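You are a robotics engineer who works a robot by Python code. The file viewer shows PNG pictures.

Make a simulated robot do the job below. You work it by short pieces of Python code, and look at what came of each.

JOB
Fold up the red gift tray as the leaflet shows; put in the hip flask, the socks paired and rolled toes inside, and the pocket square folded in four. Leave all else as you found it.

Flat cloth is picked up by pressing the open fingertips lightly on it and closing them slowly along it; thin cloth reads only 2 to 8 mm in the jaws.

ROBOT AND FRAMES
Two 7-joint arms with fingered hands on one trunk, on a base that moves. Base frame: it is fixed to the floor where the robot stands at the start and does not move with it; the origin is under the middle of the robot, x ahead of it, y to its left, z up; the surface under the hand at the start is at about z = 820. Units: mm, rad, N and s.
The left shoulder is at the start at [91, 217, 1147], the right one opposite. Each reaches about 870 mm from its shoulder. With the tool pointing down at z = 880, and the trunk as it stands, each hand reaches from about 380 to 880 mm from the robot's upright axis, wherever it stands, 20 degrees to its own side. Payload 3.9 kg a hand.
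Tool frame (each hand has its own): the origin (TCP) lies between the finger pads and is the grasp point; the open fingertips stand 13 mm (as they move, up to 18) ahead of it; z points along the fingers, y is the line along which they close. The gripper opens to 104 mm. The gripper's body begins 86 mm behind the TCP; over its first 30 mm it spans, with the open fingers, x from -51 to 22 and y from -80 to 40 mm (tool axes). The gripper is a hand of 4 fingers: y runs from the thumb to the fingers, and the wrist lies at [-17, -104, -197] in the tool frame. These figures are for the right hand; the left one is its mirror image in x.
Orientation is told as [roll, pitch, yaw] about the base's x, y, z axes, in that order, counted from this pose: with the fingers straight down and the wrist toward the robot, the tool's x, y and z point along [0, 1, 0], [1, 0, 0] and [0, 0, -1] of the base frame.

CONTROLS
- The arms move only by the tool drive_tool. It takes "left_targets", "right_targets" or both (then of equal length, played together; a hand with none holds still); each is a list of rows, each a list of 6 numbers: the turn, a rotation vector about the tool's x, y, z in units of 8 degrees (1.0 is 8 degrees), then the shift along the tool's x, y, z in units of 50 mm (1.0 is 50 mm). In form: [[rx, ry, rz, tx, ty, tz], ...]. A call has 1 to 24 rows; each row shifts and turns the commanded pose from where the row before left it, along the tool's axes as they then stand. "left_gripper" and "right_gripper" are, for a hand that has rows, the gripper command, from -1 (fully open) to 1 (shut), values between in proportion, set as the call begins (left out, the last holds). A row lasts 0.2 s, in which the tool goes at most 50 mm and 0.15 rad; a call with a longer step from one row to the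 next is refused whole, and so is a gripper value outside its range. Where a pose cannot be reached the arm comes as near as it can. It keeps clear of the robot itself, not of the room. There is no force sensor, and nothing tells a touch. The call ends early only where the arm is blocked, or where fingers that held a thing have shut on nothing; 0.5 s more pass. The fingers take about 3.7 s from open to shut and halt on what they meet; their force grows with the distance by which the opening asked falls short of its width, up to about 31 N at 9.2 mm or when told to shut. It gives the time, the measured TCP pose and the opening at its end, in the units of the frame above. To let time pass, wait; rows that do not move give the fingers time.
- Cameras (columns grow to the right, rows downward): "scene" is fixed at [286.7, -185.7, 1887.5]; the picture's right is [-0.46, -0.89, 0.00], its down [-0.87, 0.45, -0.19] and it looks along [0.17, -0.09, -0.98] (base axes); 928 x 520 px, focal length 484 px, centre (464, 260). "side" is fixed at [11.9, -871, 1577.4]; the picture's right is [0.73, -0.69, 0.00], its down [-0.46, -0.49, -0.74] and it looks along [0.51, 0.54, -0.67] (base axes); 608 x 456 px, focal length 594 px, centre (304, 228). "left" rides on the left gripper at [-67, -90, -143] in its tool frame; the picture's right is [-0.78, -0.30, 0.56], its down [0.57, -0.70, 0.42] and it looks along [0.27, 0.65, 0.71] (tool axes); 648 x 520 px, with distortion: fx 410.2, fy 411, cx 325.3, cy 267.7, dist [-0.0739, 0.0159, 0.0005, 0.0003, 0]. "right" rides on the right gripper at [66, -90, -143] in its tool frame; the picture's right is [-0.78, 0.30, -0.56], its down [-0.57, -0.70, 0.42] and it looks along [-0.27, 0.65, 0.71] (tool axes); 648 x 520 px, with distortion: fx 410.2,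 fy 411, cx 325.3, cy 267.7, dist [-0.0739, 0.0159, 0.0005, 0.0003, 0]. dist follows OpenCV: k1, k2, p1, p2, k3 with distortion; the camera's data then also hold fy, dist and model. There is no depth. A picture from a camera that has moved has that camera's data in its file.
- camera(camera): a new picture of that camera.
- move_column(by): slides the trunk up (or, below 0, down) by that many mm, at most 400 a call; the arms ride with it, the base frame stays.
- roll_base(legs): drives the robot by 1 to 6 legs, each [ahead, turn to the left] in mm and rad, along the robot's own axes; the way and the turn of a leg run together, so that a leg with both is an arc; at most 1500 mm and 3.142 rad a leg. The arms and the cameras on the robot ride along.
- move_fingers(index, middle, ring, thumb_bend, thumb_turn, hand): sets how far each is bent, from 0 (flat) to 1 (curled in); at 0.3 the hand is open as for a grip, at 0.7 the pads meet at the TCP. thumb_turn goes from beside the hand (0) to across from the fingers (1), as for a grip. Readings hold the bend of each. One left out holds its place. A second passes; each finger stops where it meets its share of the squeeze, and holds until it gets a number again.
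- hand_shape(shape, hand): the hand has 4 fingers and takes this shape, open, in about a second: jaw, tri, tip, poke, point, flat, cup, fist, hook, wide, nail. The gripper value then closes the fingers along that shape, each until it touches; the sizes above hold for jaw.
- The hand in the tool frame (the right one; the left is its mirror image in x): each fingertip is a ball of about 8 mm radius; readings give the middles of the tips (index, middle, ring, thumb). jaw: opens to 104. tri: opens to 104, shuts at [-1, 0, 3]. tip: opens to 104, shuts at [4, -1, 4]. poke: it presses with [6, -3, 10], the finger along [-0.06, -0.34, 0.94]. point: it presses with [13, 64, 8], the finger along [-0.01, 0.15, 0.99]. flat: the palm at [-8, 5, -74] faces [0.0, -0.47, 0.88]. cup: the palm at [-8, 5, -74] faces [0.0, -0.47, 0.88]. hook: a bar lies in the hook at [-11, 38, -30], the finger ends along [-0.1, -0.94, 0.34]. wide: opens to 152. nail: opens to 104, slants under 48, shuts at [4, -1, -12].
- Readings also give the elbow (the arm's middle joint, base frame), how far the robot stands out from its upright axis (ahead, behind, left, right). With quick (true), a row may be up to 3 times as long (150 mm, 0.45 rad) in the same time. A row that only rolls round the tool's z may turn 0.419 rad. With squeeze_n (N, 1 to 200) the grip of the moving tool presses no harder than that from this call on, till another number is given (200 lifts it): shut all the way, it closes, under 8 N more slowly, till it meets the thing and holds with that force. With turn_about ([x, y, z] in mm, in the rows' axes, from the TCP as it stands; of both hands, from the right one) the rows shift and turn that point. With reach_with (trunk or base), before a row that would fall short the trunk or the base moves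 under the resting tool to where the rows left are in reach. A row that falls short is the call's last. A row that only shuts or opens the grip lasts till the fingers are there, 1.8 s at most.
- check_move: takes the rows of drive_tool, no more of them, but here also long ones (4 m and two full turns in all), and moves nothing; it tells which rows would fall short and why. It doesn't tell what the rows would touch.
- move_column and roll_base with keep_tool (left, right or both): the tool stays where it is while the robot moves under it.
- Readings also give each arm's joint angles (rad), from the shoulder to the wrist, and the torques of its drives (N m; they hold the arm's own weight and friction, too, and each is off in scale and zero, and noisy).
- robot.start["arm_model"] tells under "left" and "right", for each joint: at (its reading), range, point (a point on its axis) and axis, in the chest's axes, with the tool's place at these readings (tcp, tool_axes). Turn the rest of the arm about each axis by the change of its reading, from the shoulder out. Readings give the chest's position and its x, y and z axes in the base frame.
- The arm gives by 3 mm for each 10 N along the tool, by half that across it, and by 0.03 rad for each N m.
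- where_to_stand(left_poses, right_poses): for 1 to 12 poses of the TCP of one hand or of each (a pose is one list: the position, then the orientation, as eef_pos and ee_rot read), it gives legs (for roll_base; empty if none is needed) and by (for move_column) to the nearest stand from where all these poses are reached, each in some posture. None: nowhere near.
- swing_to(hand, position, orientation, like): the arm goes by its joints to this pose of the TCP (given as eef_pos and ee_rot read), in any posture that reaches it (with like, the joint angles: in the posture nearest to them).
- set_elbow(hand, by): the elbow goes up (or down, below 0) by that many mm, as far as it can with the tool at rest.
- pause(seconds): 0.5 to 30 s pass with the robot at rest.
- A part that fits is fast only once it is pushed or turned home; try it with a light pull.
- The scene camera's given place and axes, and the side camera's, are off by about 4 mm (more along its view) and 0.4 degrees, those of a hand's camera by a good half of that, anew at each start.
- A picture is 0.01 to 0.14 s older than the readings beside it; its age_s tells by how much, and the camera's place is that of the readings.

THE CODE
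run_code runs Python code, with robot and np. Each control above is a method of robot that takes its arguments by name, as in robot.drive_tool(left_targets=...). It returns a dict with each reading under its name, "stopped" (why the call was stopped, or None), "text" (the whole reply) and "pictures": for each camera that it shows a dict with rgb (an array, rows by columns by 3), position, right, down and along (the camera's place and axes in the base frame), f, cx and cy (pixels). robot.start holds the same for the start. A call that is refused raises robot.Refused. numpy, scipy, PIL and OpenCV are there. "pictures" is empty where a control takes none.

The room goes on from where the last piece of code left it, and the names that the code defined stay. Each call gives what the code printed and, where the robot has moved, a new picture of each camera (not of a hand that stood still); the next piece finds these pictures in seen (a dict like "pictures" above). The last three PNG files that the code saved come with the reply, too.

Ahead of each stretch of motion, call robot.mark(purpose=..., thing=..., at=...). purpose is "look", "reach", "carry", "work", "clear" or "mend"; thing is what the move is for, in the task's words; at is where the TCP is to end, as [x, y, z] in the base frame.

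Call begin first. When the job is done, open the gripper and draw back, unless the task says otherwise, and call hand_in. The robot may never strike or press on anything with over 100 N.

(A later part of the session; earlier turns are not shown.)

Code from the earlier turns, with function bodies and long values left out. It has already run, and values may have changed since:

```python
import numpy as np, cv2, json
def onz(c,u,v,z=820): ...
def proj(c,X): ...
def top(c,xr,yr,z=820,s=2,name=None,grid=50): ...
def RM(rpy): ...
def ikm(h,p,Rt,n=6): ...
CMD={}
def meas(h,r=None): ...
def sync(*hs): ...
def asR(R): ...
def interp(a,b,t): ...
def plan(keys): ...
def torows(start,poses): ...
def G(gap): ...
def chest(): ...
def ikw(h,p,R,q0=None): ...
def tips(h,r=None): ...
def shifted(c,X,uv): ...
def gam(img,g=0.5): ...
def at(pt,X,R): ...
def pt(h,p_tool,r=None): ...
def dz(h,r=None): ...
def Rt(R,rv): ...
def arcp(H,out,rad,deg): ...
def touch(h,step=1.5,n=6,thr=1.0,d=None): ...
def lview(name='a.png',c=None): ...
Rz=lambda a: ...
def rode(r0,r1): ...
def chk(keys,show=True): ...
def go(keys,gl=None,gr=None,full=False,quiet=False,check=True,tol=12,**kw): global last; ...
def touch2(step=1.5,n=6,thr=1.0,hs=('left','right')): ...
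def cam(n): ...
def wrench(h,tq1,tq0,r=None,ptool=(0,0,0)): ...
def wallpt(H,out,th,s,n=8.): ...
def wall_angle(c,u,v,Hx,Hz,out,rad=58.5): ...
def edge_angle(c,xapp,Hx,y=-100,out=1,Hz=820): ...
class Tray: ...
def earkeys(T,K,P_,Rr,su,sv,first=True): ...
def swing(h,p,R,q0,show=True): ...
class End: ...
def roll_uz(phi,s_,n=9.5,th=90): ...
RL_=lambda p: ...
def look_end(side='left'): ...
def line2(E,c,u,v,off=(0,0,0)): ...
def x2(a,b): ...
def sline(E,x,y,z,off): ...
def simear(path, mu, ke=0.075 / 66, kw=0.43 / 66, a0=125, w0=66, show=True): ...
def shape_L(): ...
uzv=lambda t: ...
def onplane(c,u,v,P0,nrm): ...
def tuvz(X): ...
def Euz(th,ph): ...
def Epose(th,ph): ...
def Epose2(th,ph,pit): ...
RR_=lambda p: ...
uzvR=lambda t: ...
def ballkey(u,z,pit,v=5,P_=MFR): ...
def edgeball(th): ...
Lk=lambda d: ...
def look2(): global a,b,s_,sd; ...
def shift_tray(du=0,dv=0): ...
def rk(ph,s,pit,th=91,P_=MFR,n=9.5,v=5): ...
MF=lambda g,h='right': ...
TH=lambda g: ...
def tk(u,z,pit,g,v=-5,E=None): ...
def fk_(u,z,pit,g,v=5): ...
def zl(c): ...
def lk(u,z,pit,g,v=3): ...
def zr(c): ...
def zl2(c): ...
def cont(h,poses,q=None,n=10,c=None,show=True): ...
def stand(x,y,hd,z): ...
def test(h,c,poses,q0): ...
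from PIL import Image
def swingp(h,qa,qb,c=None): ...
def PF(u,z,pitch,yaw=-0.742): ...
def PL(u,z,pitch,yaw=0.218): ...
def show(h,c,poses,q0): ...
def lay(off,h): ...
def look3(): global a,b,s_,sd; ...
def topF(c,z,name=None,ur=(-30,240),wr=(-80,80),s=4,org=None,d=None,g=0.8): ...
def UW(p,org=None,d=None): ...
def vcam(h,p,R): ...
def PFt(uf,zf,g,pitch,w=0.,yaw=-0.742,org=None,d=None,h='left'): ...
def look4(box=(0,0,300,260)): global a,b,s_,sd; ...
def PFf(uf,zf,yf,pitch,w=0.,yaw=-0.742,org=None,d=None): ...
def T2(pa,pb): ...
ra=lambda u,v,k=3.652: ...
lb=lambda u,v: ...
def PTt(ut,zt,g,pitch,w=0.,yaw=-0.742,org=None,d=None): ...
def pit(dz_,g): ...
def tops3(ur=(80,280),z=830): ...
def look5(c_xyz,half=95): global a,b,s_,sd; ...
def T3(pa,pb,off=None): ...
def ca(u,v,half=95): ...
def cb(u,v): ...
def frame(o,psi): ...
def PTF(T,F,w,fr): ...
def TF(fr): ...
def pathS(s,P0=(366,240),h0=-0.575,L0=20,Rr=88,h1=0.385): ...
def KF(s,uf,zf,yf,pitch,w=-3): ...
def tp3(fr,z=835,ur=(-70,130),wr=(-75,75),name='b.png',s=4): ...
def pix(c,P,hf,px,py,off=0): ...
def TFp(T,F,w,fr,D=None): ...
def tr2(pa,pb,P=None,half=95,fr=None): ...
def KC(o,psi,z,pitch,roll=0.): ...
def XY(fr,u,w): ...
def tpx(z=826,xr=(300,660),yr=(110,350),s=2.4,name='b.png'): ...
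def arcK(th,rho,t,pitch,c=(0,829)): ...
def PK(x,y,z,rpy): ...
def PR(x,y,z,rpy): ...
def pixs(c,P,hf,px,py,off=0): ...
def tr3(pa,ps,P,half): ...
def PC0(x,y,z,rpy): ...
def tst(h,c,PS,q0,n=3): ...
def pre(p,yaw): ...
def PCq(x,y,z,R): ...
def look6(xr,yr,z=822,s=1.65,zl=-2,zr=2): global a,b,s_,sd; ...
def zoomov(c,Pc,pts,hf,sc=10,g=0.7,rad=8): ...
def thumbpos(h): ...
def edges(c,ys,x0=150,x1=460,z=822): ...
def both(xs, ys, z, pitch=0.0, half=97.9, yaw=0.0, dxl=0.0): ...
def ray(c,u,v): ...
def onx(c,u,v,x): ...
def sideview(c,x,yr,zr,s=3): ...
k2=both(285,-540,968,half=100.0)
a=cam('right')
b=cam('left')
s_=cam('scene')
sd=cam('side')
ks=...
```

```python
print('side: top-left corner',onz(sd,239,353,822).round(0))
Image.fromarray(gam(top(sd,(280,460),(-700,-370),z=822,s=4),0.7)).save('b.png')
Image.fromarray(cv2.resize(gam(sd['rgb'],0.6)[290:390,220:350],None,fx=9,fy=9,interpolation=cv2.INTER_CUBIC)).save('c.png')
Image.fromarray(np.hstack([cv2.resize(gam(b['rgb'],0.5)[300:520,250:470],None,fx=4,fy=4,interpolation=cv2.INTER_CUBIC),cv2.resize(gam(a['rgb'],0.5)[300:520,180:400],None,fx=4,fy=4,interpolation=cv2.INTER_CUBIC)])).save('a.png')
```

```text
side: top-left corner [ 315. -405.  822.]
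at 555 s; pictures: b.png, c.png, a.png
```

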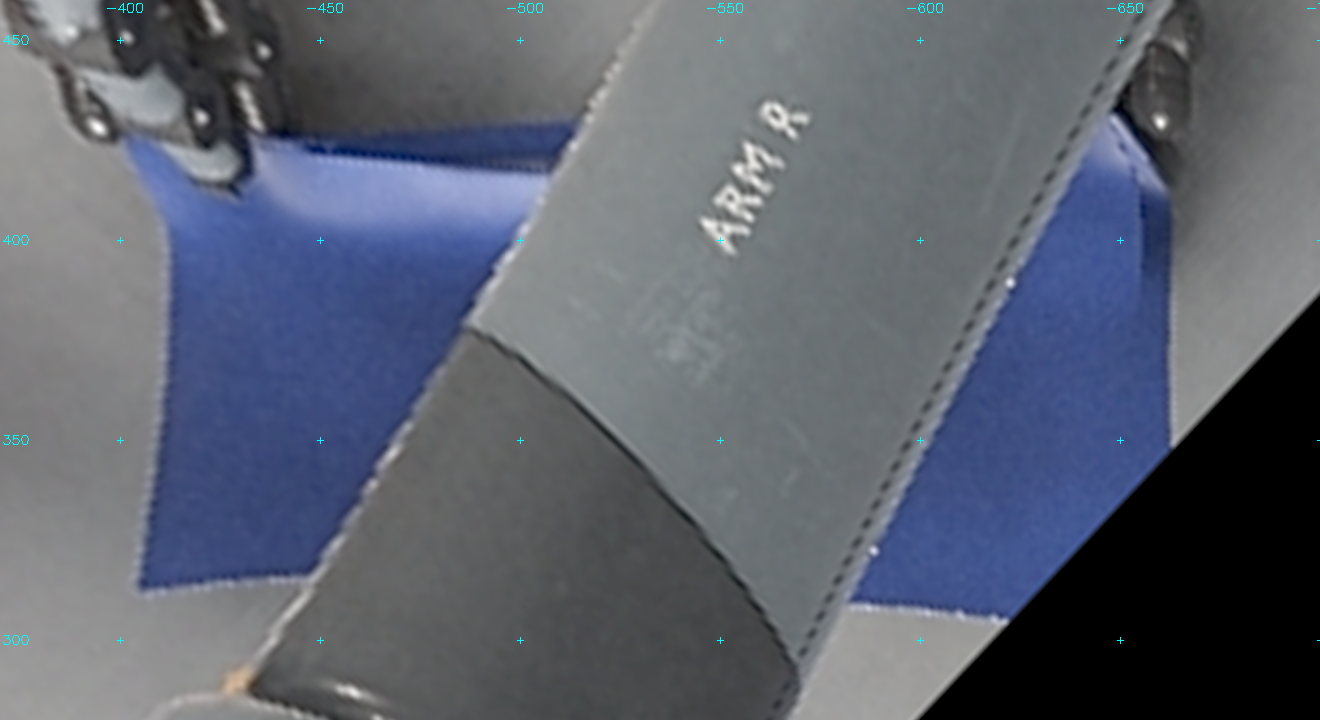

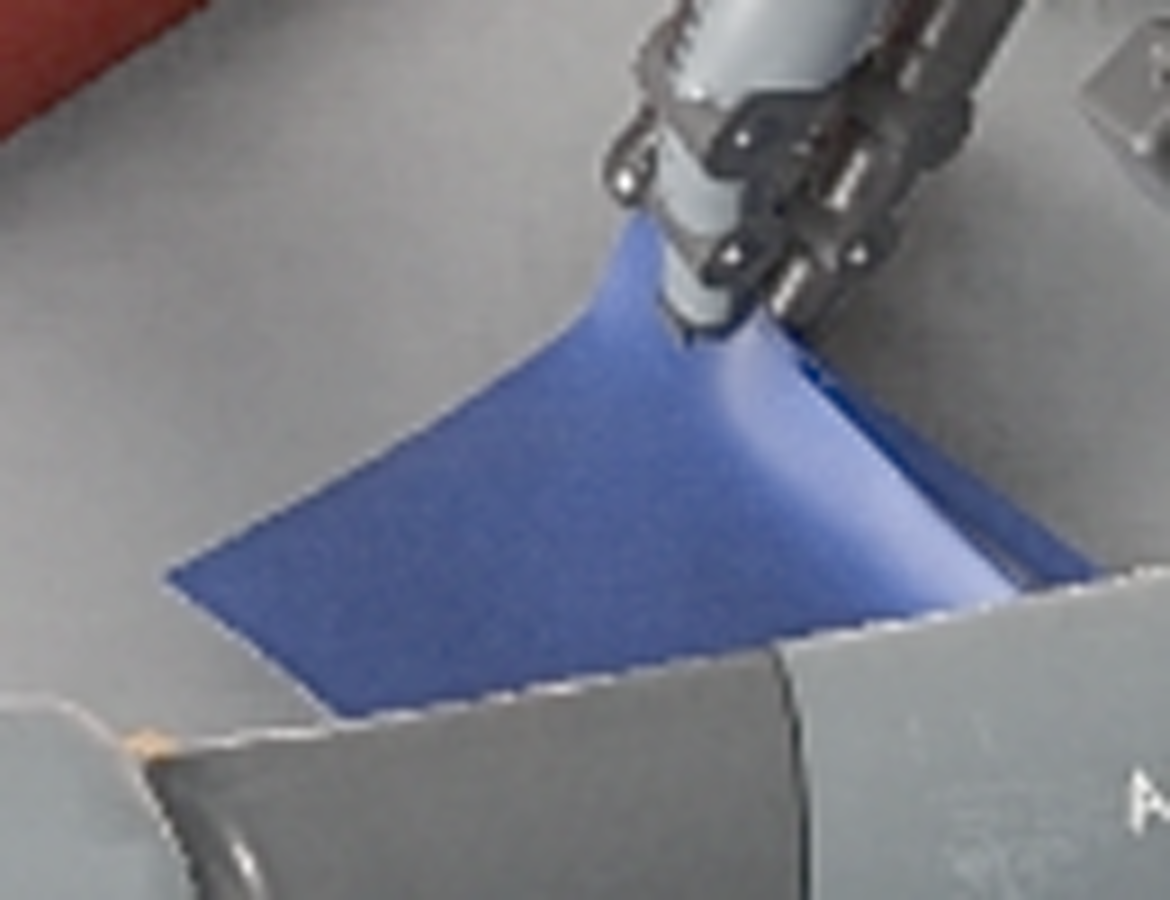

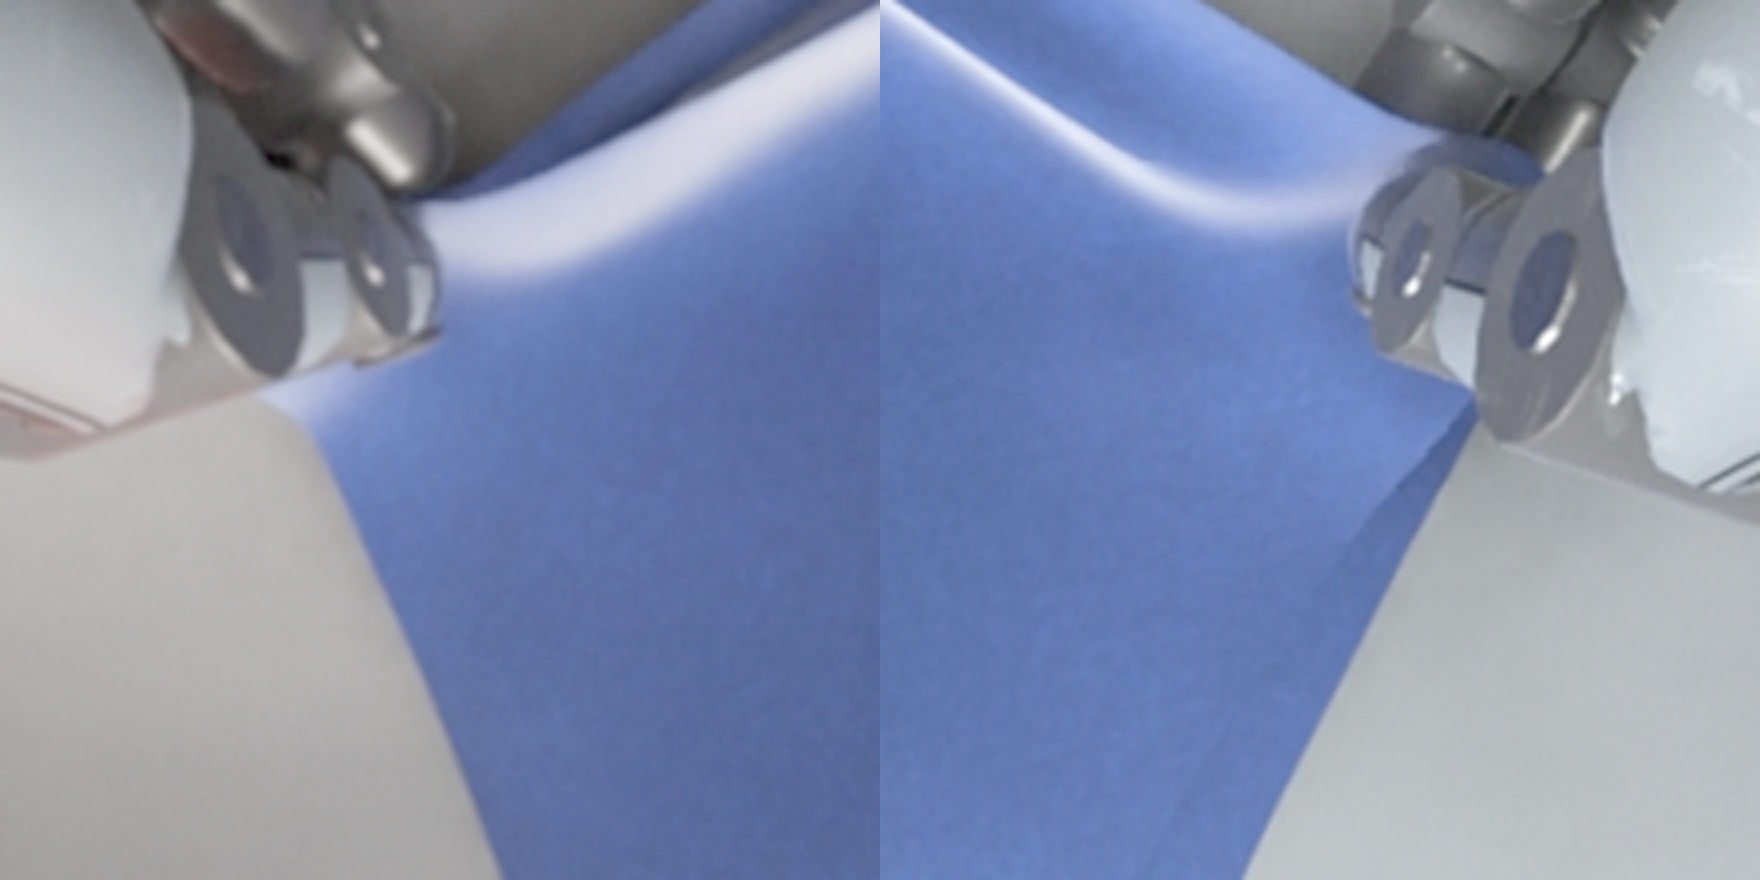

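```python
robot.mark(purpose='clear',thing='pocket square',at=[float(x) for x in both(440,-535,870,0.35,half=99.5)['L'][0]])
k=both(430,-535,835,0.38,half=99.3); k['n']=2
go([k],quiet=True)
k1=both(432,-535,835.5,0.38,half=99.3); k1['n']=2
k2=both(446,-535,842,0.38,half=99.3); k2['n']=6
r=go([k1,k2],gl=G(40),gr=G(40),full=True)
look6((240,480),(-700,-380),s=1.9)
```

```text
left [ 432.9 -433.2  848. ] [-0.002  0.375 -0.007] err [ 1.1 -0.8  2.8] [-0.002 -0.005 -0.006] gap 39.3 q [ 1.36  0.55 -1.64  1.53  1.19 -1.25  1.96]
    bend [0.54, 0.55, 0.55, 0.55, 1.0] tips [[-8.7, 27.8, 3.7], [11.5, 28.1, 4.2], [32.0, 28.5, -0.5], [-0.7, -28.8, 2.9]] tq [19.89, 3.9, 8.05, -0.07, -1.18, -0.15, 0.28]
right [ 441.2 -632.5  847.9] [0.    0.379 0.003] err [ 0.9 -0.2 -1.3] [ 0.    -0.001  0.003] gap 40.7 q [ 1.19  0.44 -1.08  0.37 -1.67  1.09  2.62]
    bend [0.52, 0.54, 0.55, 0.54, 1.0] tips [[9.5, 30.3, 5.4], [-10.8, 27.6, 3.9], [-32.0, 27.5, 1.0], [-1.0, -29.1, 2.9]] tq [14.66, 4.92, 3.02, 1.24, 0.92, -0.22, 0.08]
at 558 s; pictures: scene, right, left, side, b.png, a.png
```

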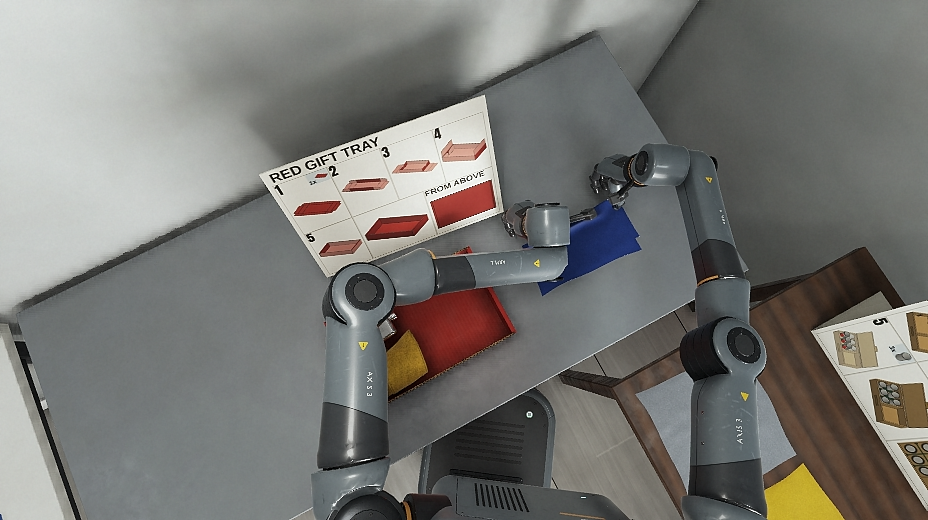

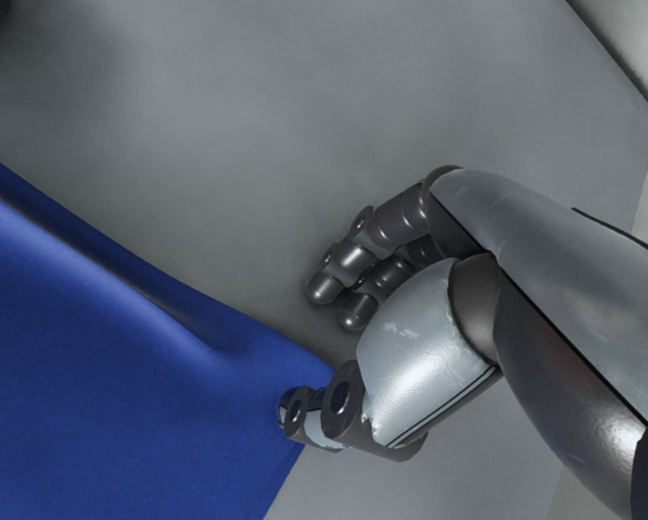

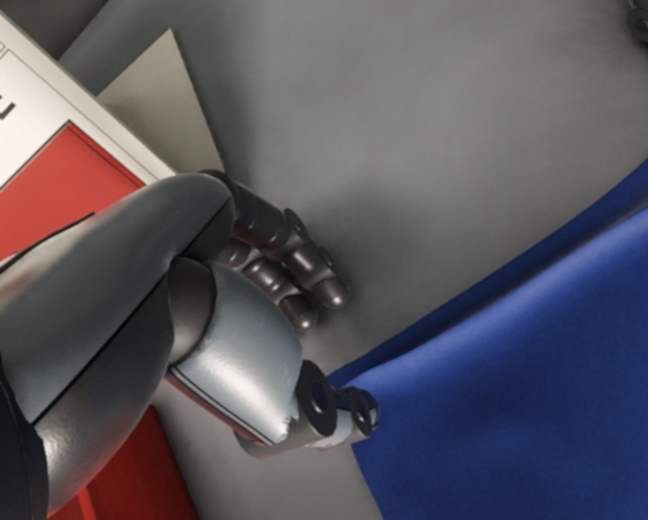

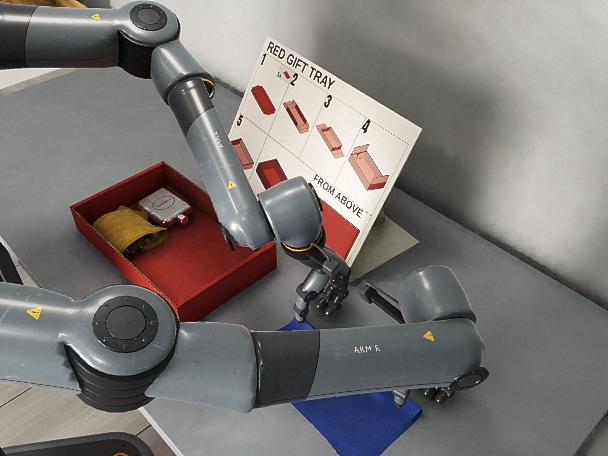

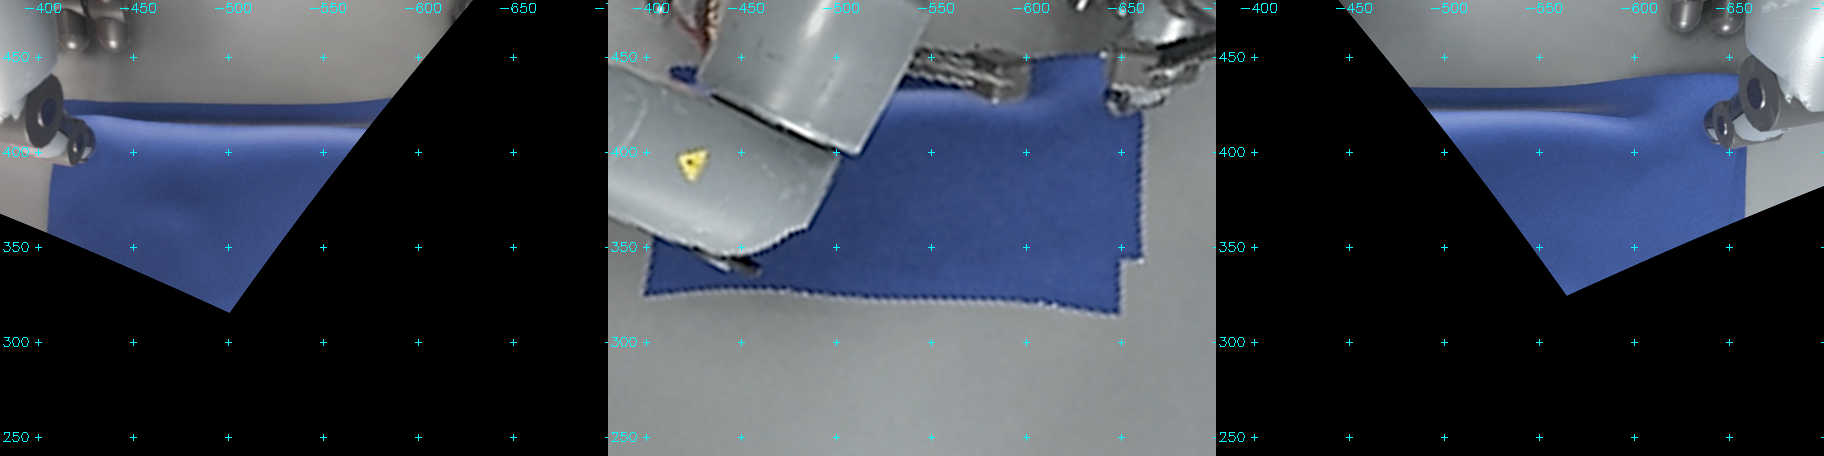

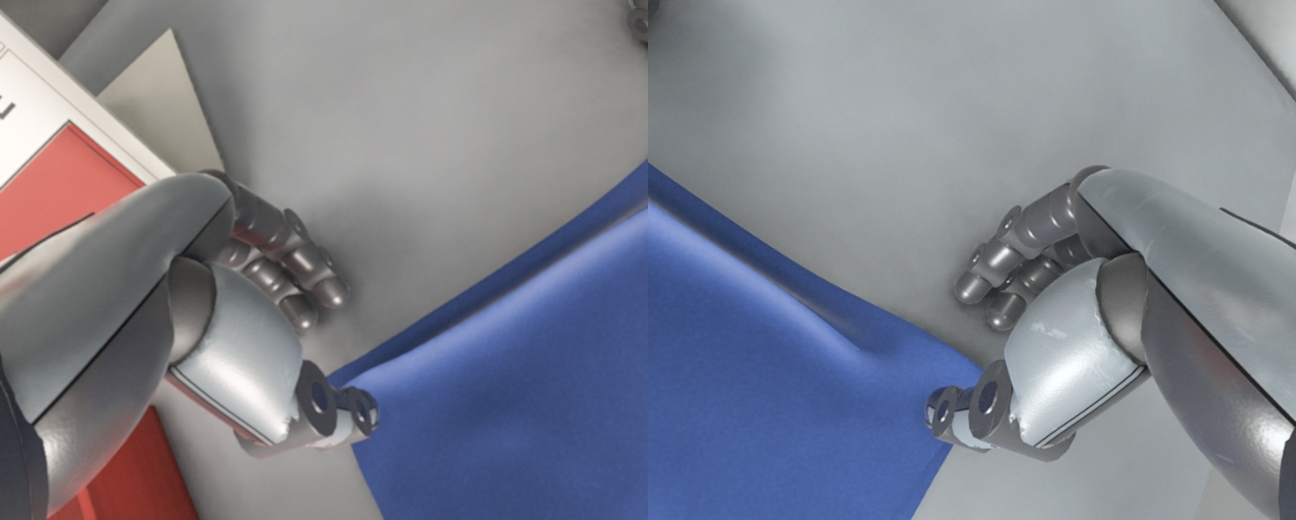

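```python
Rd=RM([0,0.2,0])
def FT(x,y,z,R=None): return at((0,28,4),np.array([x,y,z],float),Rd if R is None else R)
robot.mark(purpose='reach',thing='pocket square',at=[float(x) for x in FT(390,-433,830)[0]])
ks=[dict(L=FT(450,-433,850,RM([0,0.33,0])),R=FT(458,-631,854,RM([0,0.33,0])),n=2),
    dict(L=FT(402,-433,850),R=FT(414,-628,854),n=3),
    dict(L=FT(390,-433,833),R=FT(404,-628,837),n=2)]
r=go(ks,full=True)
print(tips('left'),tips('right'))
touch2(step=1.3,n=7,thr=1.3)
print(tips('left'),tips('right'))
look6((240,480),(-700,-380),s=1.9)
```

```text
left [ 364.  -434.7  846. ] [-0.003  0.197 -0.005] err [ 0.6 -1.7  3.5] [-0.003 -0.003 -0.004] gap 39.3 q [ 1.39  0.47 -1.72  1.71  0.99 -1.4   2.29]
    bend [0.54, 0.55, 0.55, 0.55, 1.0] tips [[-8.7, 27.8, 3.7], [11.5, 28.1, 4.2], [32.0, 28.5, -0.5], [-0.7, -28.8, 2.9]] tq [17.7, 2.47, 7.98, 0.58, -1.26, -0.4, 0.34]
right [ 377.7 -628.5  844.6] [0.001 0.203 0.   ] err [ 0.3 -0.5 -1.9] [ 0.001  0.003 -0.   ] gap 40.1 q [ 0.94  0.87 -1.05  1.08 -1.69  0.9   2.85]
    bend [0.54, 0.54, 0.55, 0.54, 1.0] tips [[9.0, 28.0, 4.0], [-10.8, 27.6, 3.9], [-32.0, 27.5, 1.0], [-1.0, -29.1, 2.9]] tq [13.2, 6.24, 6.82, 0.98, 1.06, -0.43, 0.04]
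[[ 390.5 -443.5  837. ]
 [ 390.8 -423.3  836.3]
 [ 392.2 -402.8  840.8]
 [ 335.2 -435.3  848.8]] [[ 404.3 -619.5  835. ]
 [ 403.9 -639.3  835.2]
 [ 404.4 -660.5  838. ]
 [ 348.6 -629.5  847.6]]
0 left cmd z 841.2 meas 844.1 err -0.6 df 0.0
0 right cmd z 845.2 meas 843.3 err -0.0 df 0.0
1 left cmd z 839.9 meas 842.7 err -0.7 df 0.0
1 right cmd z 843.9 meas 843.0 err 1.0 df 0.0
2 left cmd z 838.6 meas 841.3 err -0.8 df 0.0
2 right cmd z 842.6 meas 842.5 err 1.8 df 1.4
3 left cmd z 837.3 meas 840.2 err -0.6 df 0.0
4 left cmd z 836.0 meas 839.1 err -0.4 df 0.0
5 left cmd z 834.7 meas 837.9 err -0.3 df 0.0
6 left cmd z 833.4 meas 837.6 err 0.7 df 0.9
[[ 389.8 -442.5  828.9]
 [ 391.  -422.4  828. ]
 [ 392.4 -401.9  832.4]
 [ 335.4 -434.2  840.3]] [[ 405.1 -619.6  833.1]
 [ 404.1 -638.9  833.6]
 [ 404.5 -660.2  836.4]
 [ 348.7 -629.   845.8]]
at 564 s; pictures: scene, right, left, side, b.png, a.png
```

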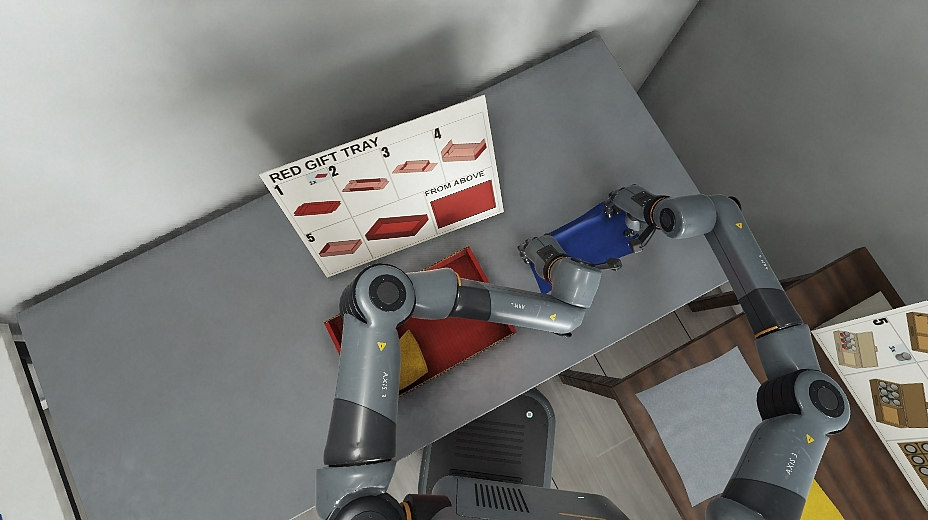

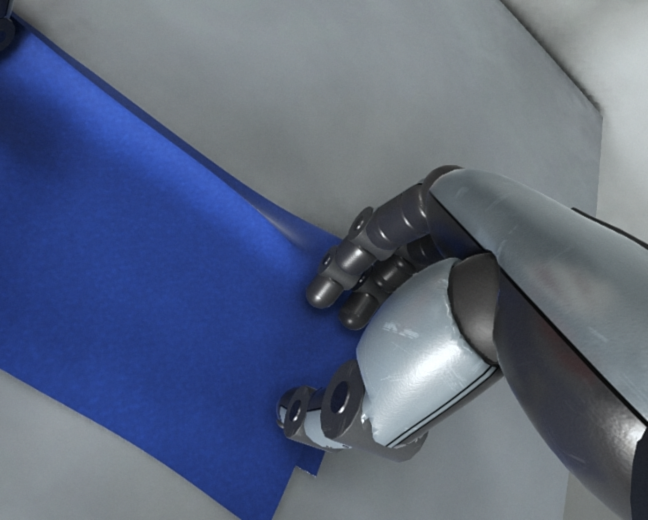

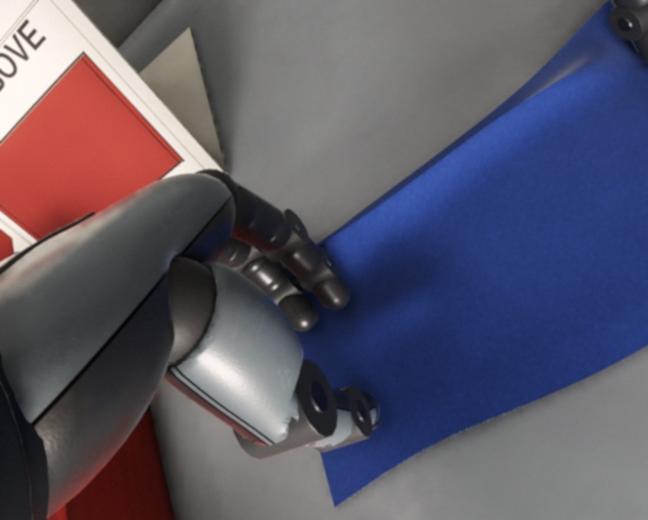

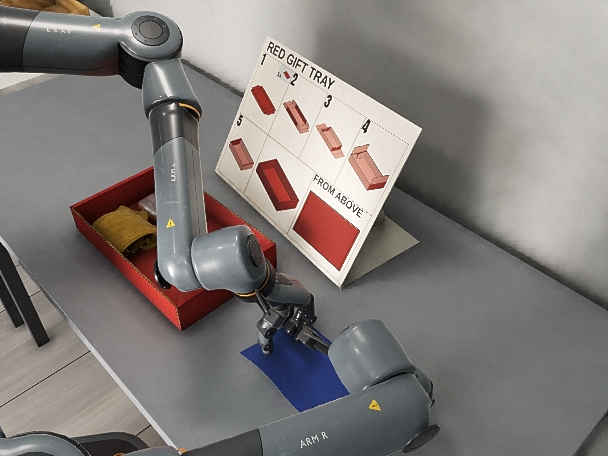

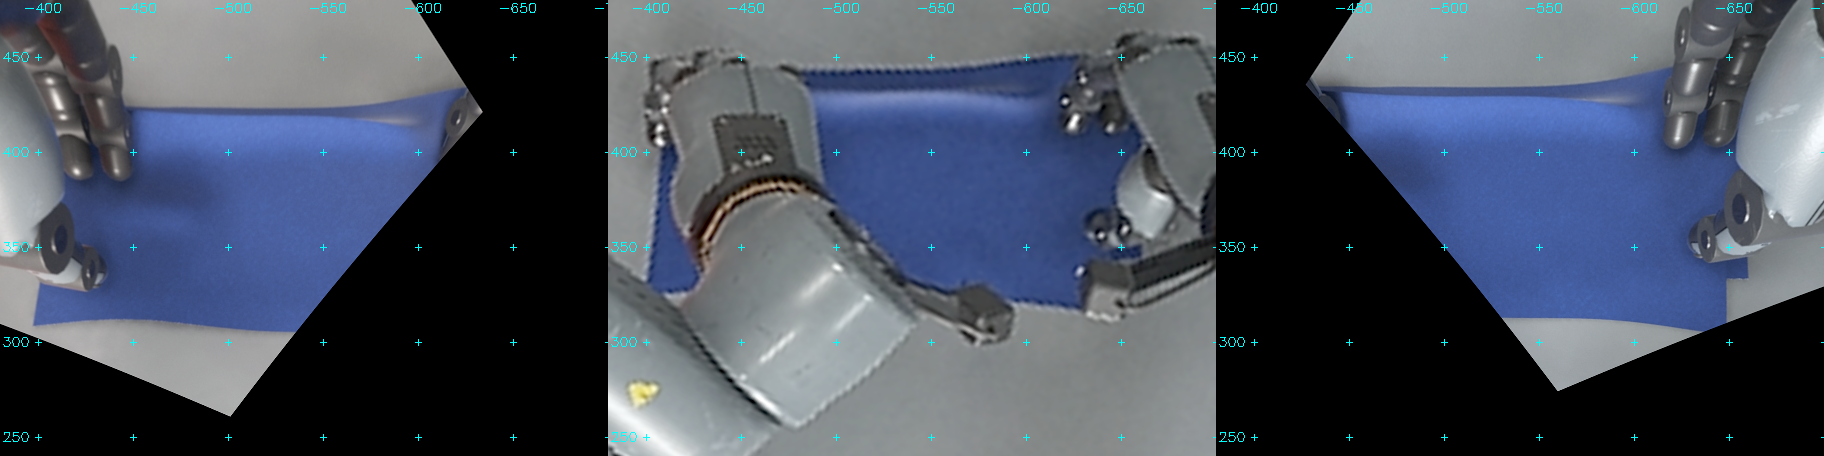

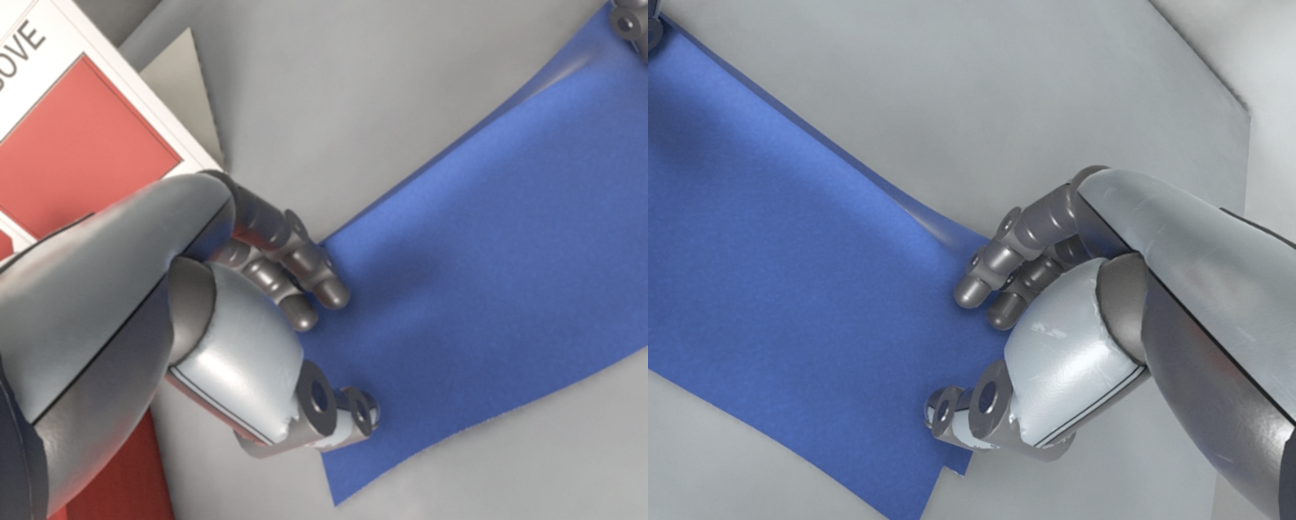

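```python
robot.mark(purpose='work',thing='pocket square',at=[float(x) for x in CMD['right'][0]+[28,0,0]])
pl,pr=CMD['left'][0].copy(),CMD['right'][0].copy()
r=go([dict(L=(pl+[0,0,-0.6],None),R=(pr+[0,0,-1.0],None),n=1),dict(L=(pl+[3,0,-0.6],None),R=(pr+[12,0,-1.0],None),n=4)],full=True)
print(tips('left'),tips('right'))
look6((240,480),(-700,-380),s=1.9)
```

```text
left [ 366.2 -433.9  836.8] [-0.005  0.195 -0.007] err [-0.2 -0.9  4. ] [-0.005 -0.005 -0.006] gap 39.9 q [ 1.37  0.46 -1.73  1.69  0.97 -1.38  2.28]
    bend [0.56, 0.55, 0.55, 0.55, 1.0] tips [[-8.6, 26.9, 3.6], [11.5, 26.9, 3.7], [32.0, 28.5, -0.5], [-0.7, -28.8, 2.9]] tq [16.87, 3.22, 6.73, -0.15, -0.82, -0.34, 0.28]
right [ 389.3 -628.2  842.5] [ 0.002  0.199 -0.002] err [-0.1 -0.2  0.9] [ 0.002 -0.001 -0.002] gap 40.9 q [ 0.96  0.82 -1.05  1.02 -1.68  0.9   2.83]
    bend [0.55, 0.55, 0.55, 0.54, 1.0] tips [[8.5, 28.7, 4.2], [-10.8, 27.6, 3.9], [-32.0, 27.5, 1.0], [-1.0, -29.1, 2.9]] tq [12.47, 5.79, 5.22, 1.05, 0.6, -0.3, 0.11]
[[ 391.8 -442.7  828.1]
 [ 391.9 -422.6  827.9]
 [ 394.4 -402.1  831.6]
 [ 337.4 -434.4  839.5]] [[ 416.6 -619.7  832.7]
 [ 415.6 -639.   833.2]
 [ 416.  -660.3  836. ]
 [ 360.2 -629.1  845.4]]
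at 565 s; pictures: scene, right, side, b.png, a.png
```

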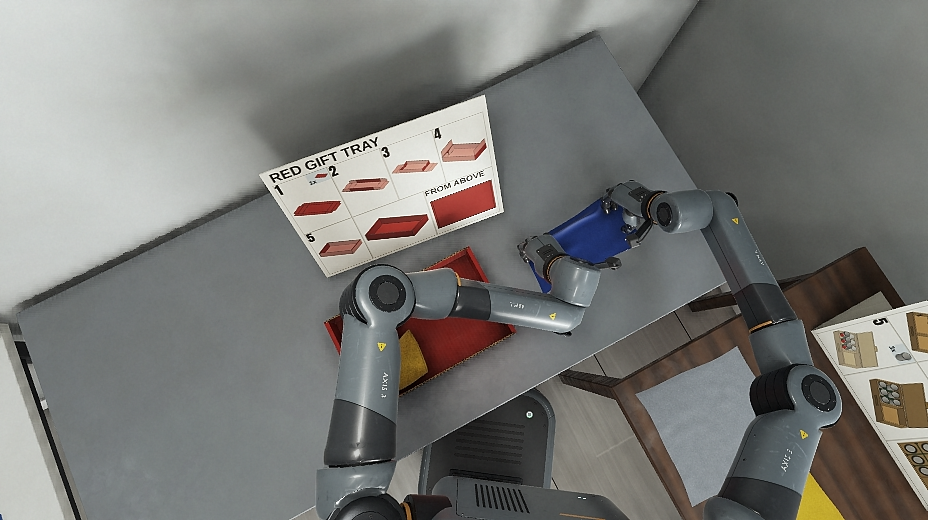

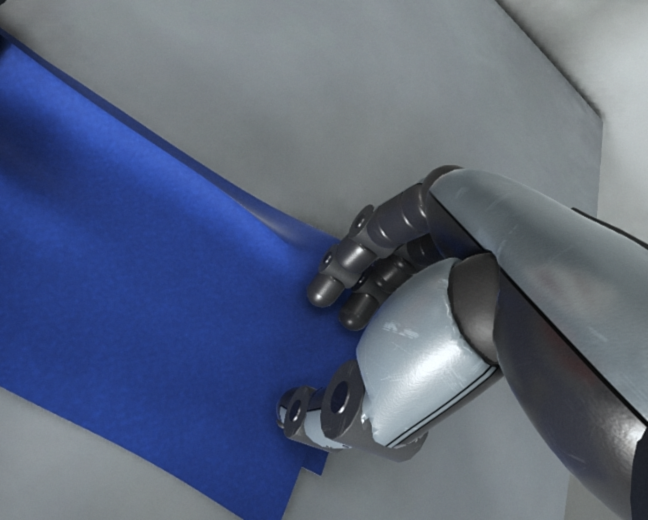

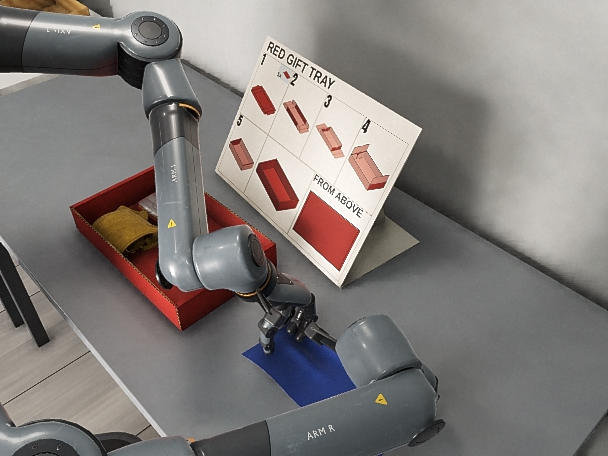

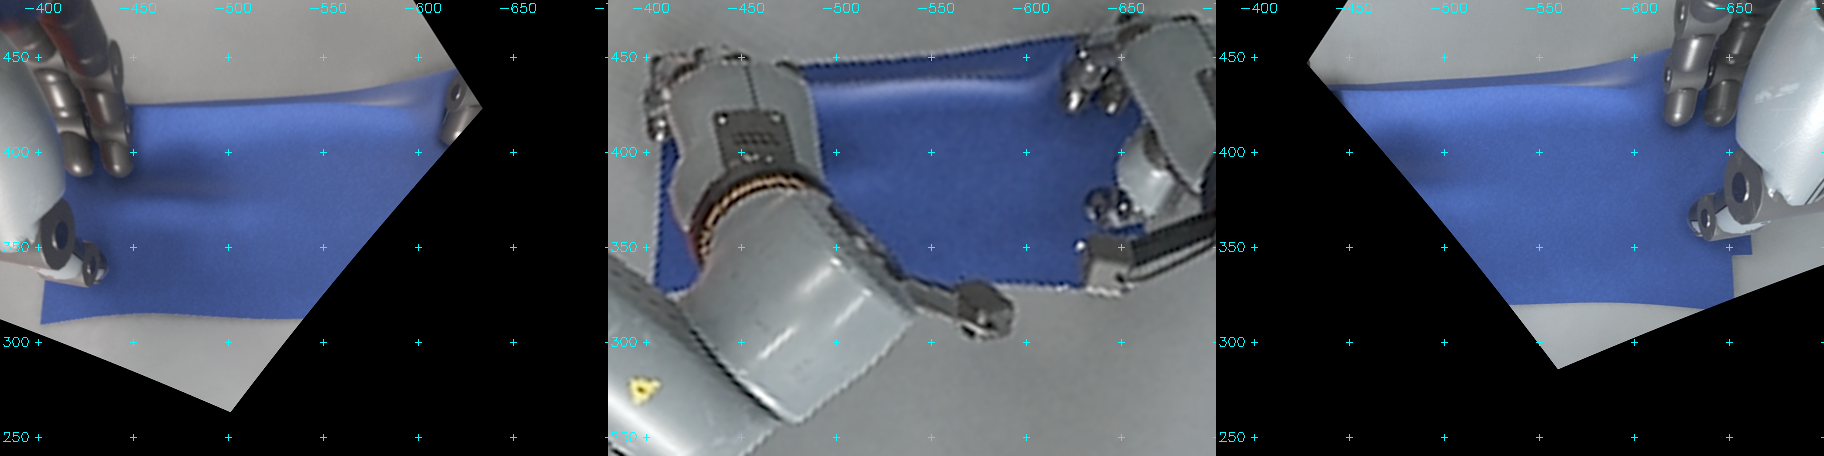

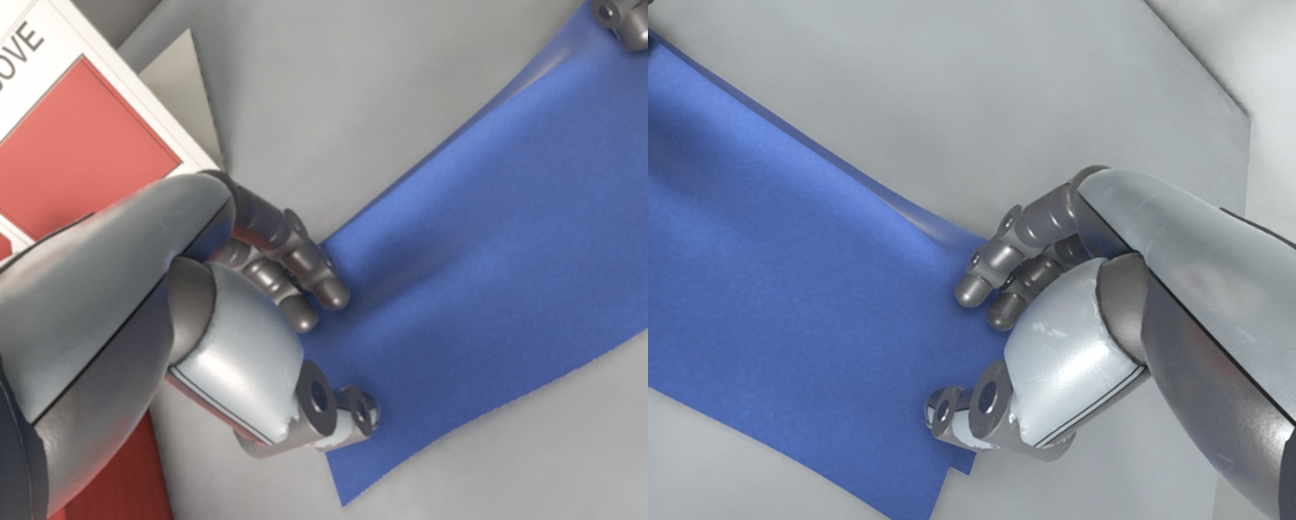

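```python
Image.fromarray(gam(top(a,(300,470),(-690,-590),z=825,s=6,grid=10),0.55)).save('b.png')
Image.fromarray(gam(top(s_,(300,480),(-690,-590),z=822,s=6,grid=10),0.6)).save('c.png')
Image.fromarray(zoomov(a,tips('right').mean(0),tips('right'),110,sc=5,g=0.6)).save('a.png')
```

```text
at 565 s; pictures: b.png, c.png, a.png
```

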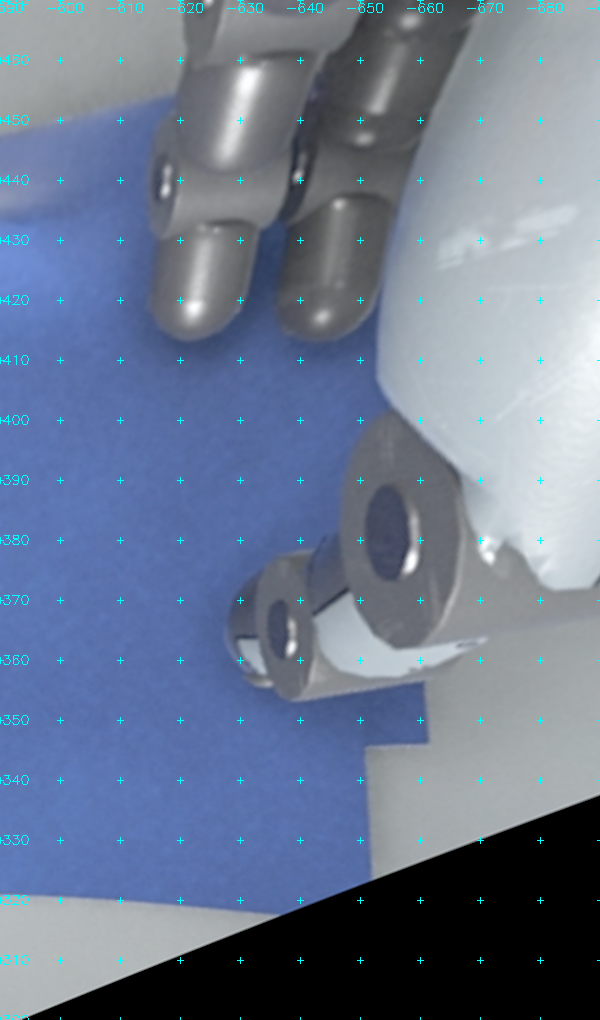

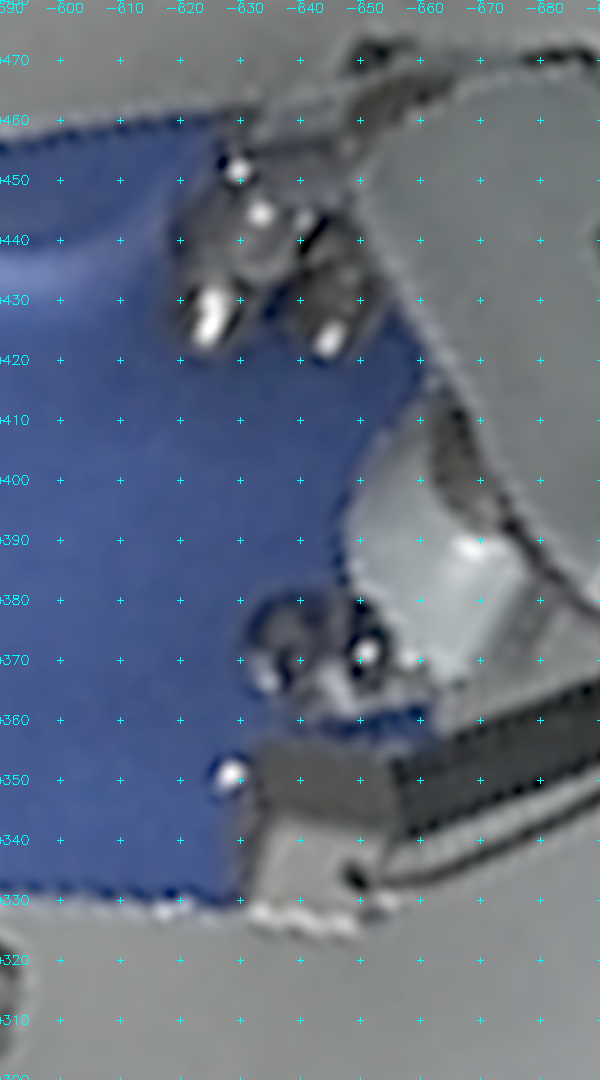

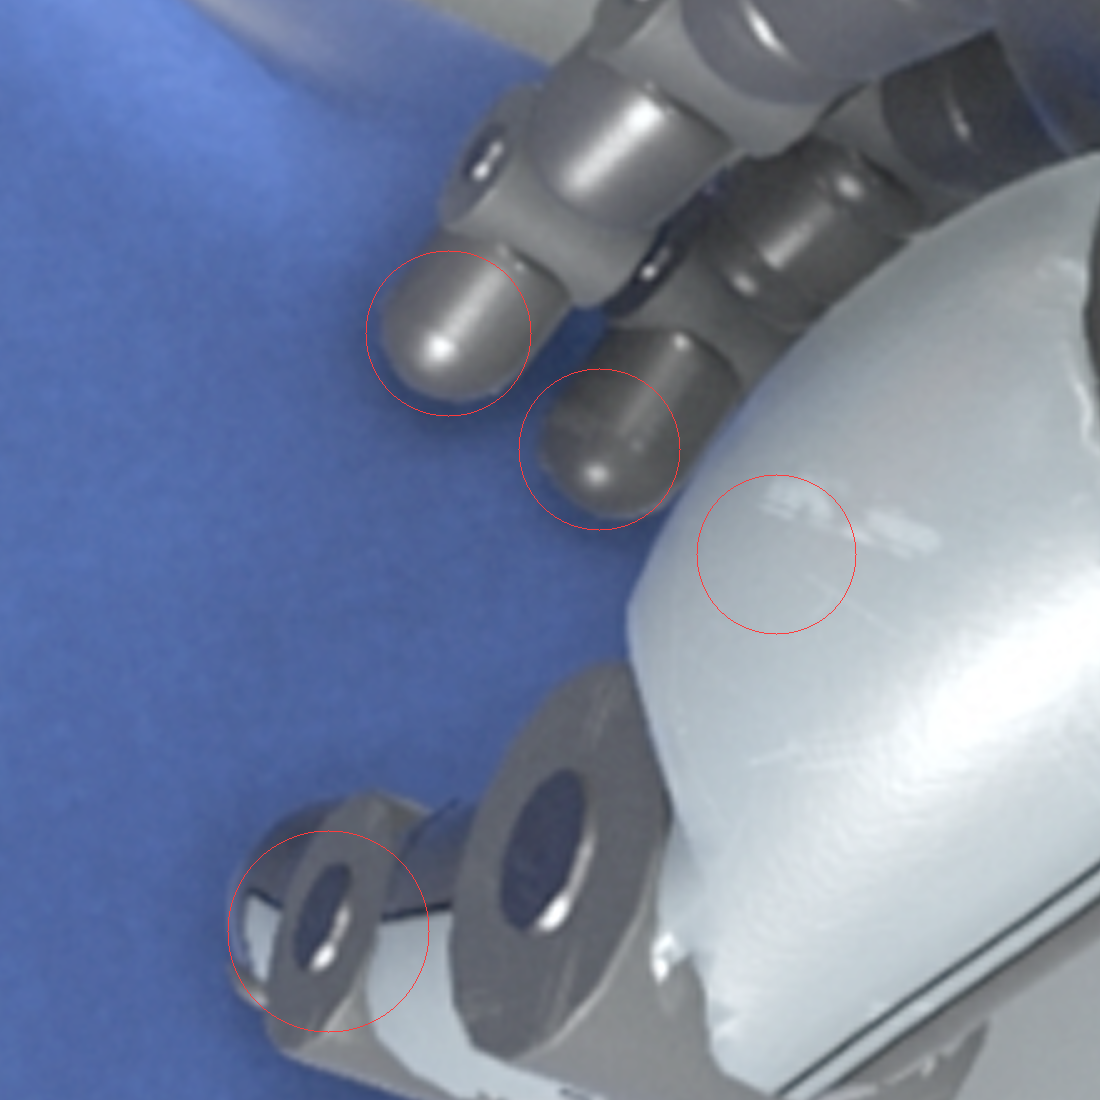

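```python
Rp=RM([-0.06,-0.012,0.03])
def TH(x,y,z,R): return at((0,-40,2.5),np.array([x,y,z],float),R)
robot.mark(purpose='mend',thing='pocket square',at=[float(x) for x in TH(354,-656.8,834,Rp)[0]])
go([dict(R=(CMD['right'][0]+[0,0,8],None),n=1)],quiet=True)
r=go([dict(R=TH(354,-656.8,845,Rp),n=4),dict(R=TH(354,-656.8,839,Rp),n=2)],gr=G(64),full=True)
print(tips('right'),dz('right'))
a=cam('right')
def ov(c,h,xr,yr,z,s=6):
    im=np.ascontiguousarray(gam(top(c,xr,yr,z=z,s=s,grid=10),0.55))
    for p in tips(h): cv2.circle(im,(int((yr[1]-p[1])*s),int((xr[1]-p[0])*s)),int(2*s),(255,60,60),2)
    return im
Image.fromarray(ov(a,'right',(300,480),(-700,-590),825)).save('b.png')
```

```text
right [ 393.7 -656.1  840.3] [-0.061 -0.005  0.028] err [-0.2 -0.6 -1.7] [-0.001  0.007 -0.002] gap 61.7 q [ 0.83  0.89 -0.97  1.09 -1.64  0.68  2.66]
    bend [0.46, 0.46, 0.45, 0.47, 0.99] tips [[9.8, 39.1, 4.4], [-11.3, 40.1, 4.7], [-33.5, 40.2, 1.5], [0.8, -41.3, 2.8]] tq [12.84, 7.08, 6.86, 1.44, 1.04, -0.75, 0.11]
[[ 432.5 -645.5  835.5]
 [ 434.1 -666.5  836.5]
 [ 434.8 -688.5  841. ]
 [ 352.4 -656.6  837.2]] -1.6753101559799006
at 568 s; pictures: scene, right, side, b.png
```

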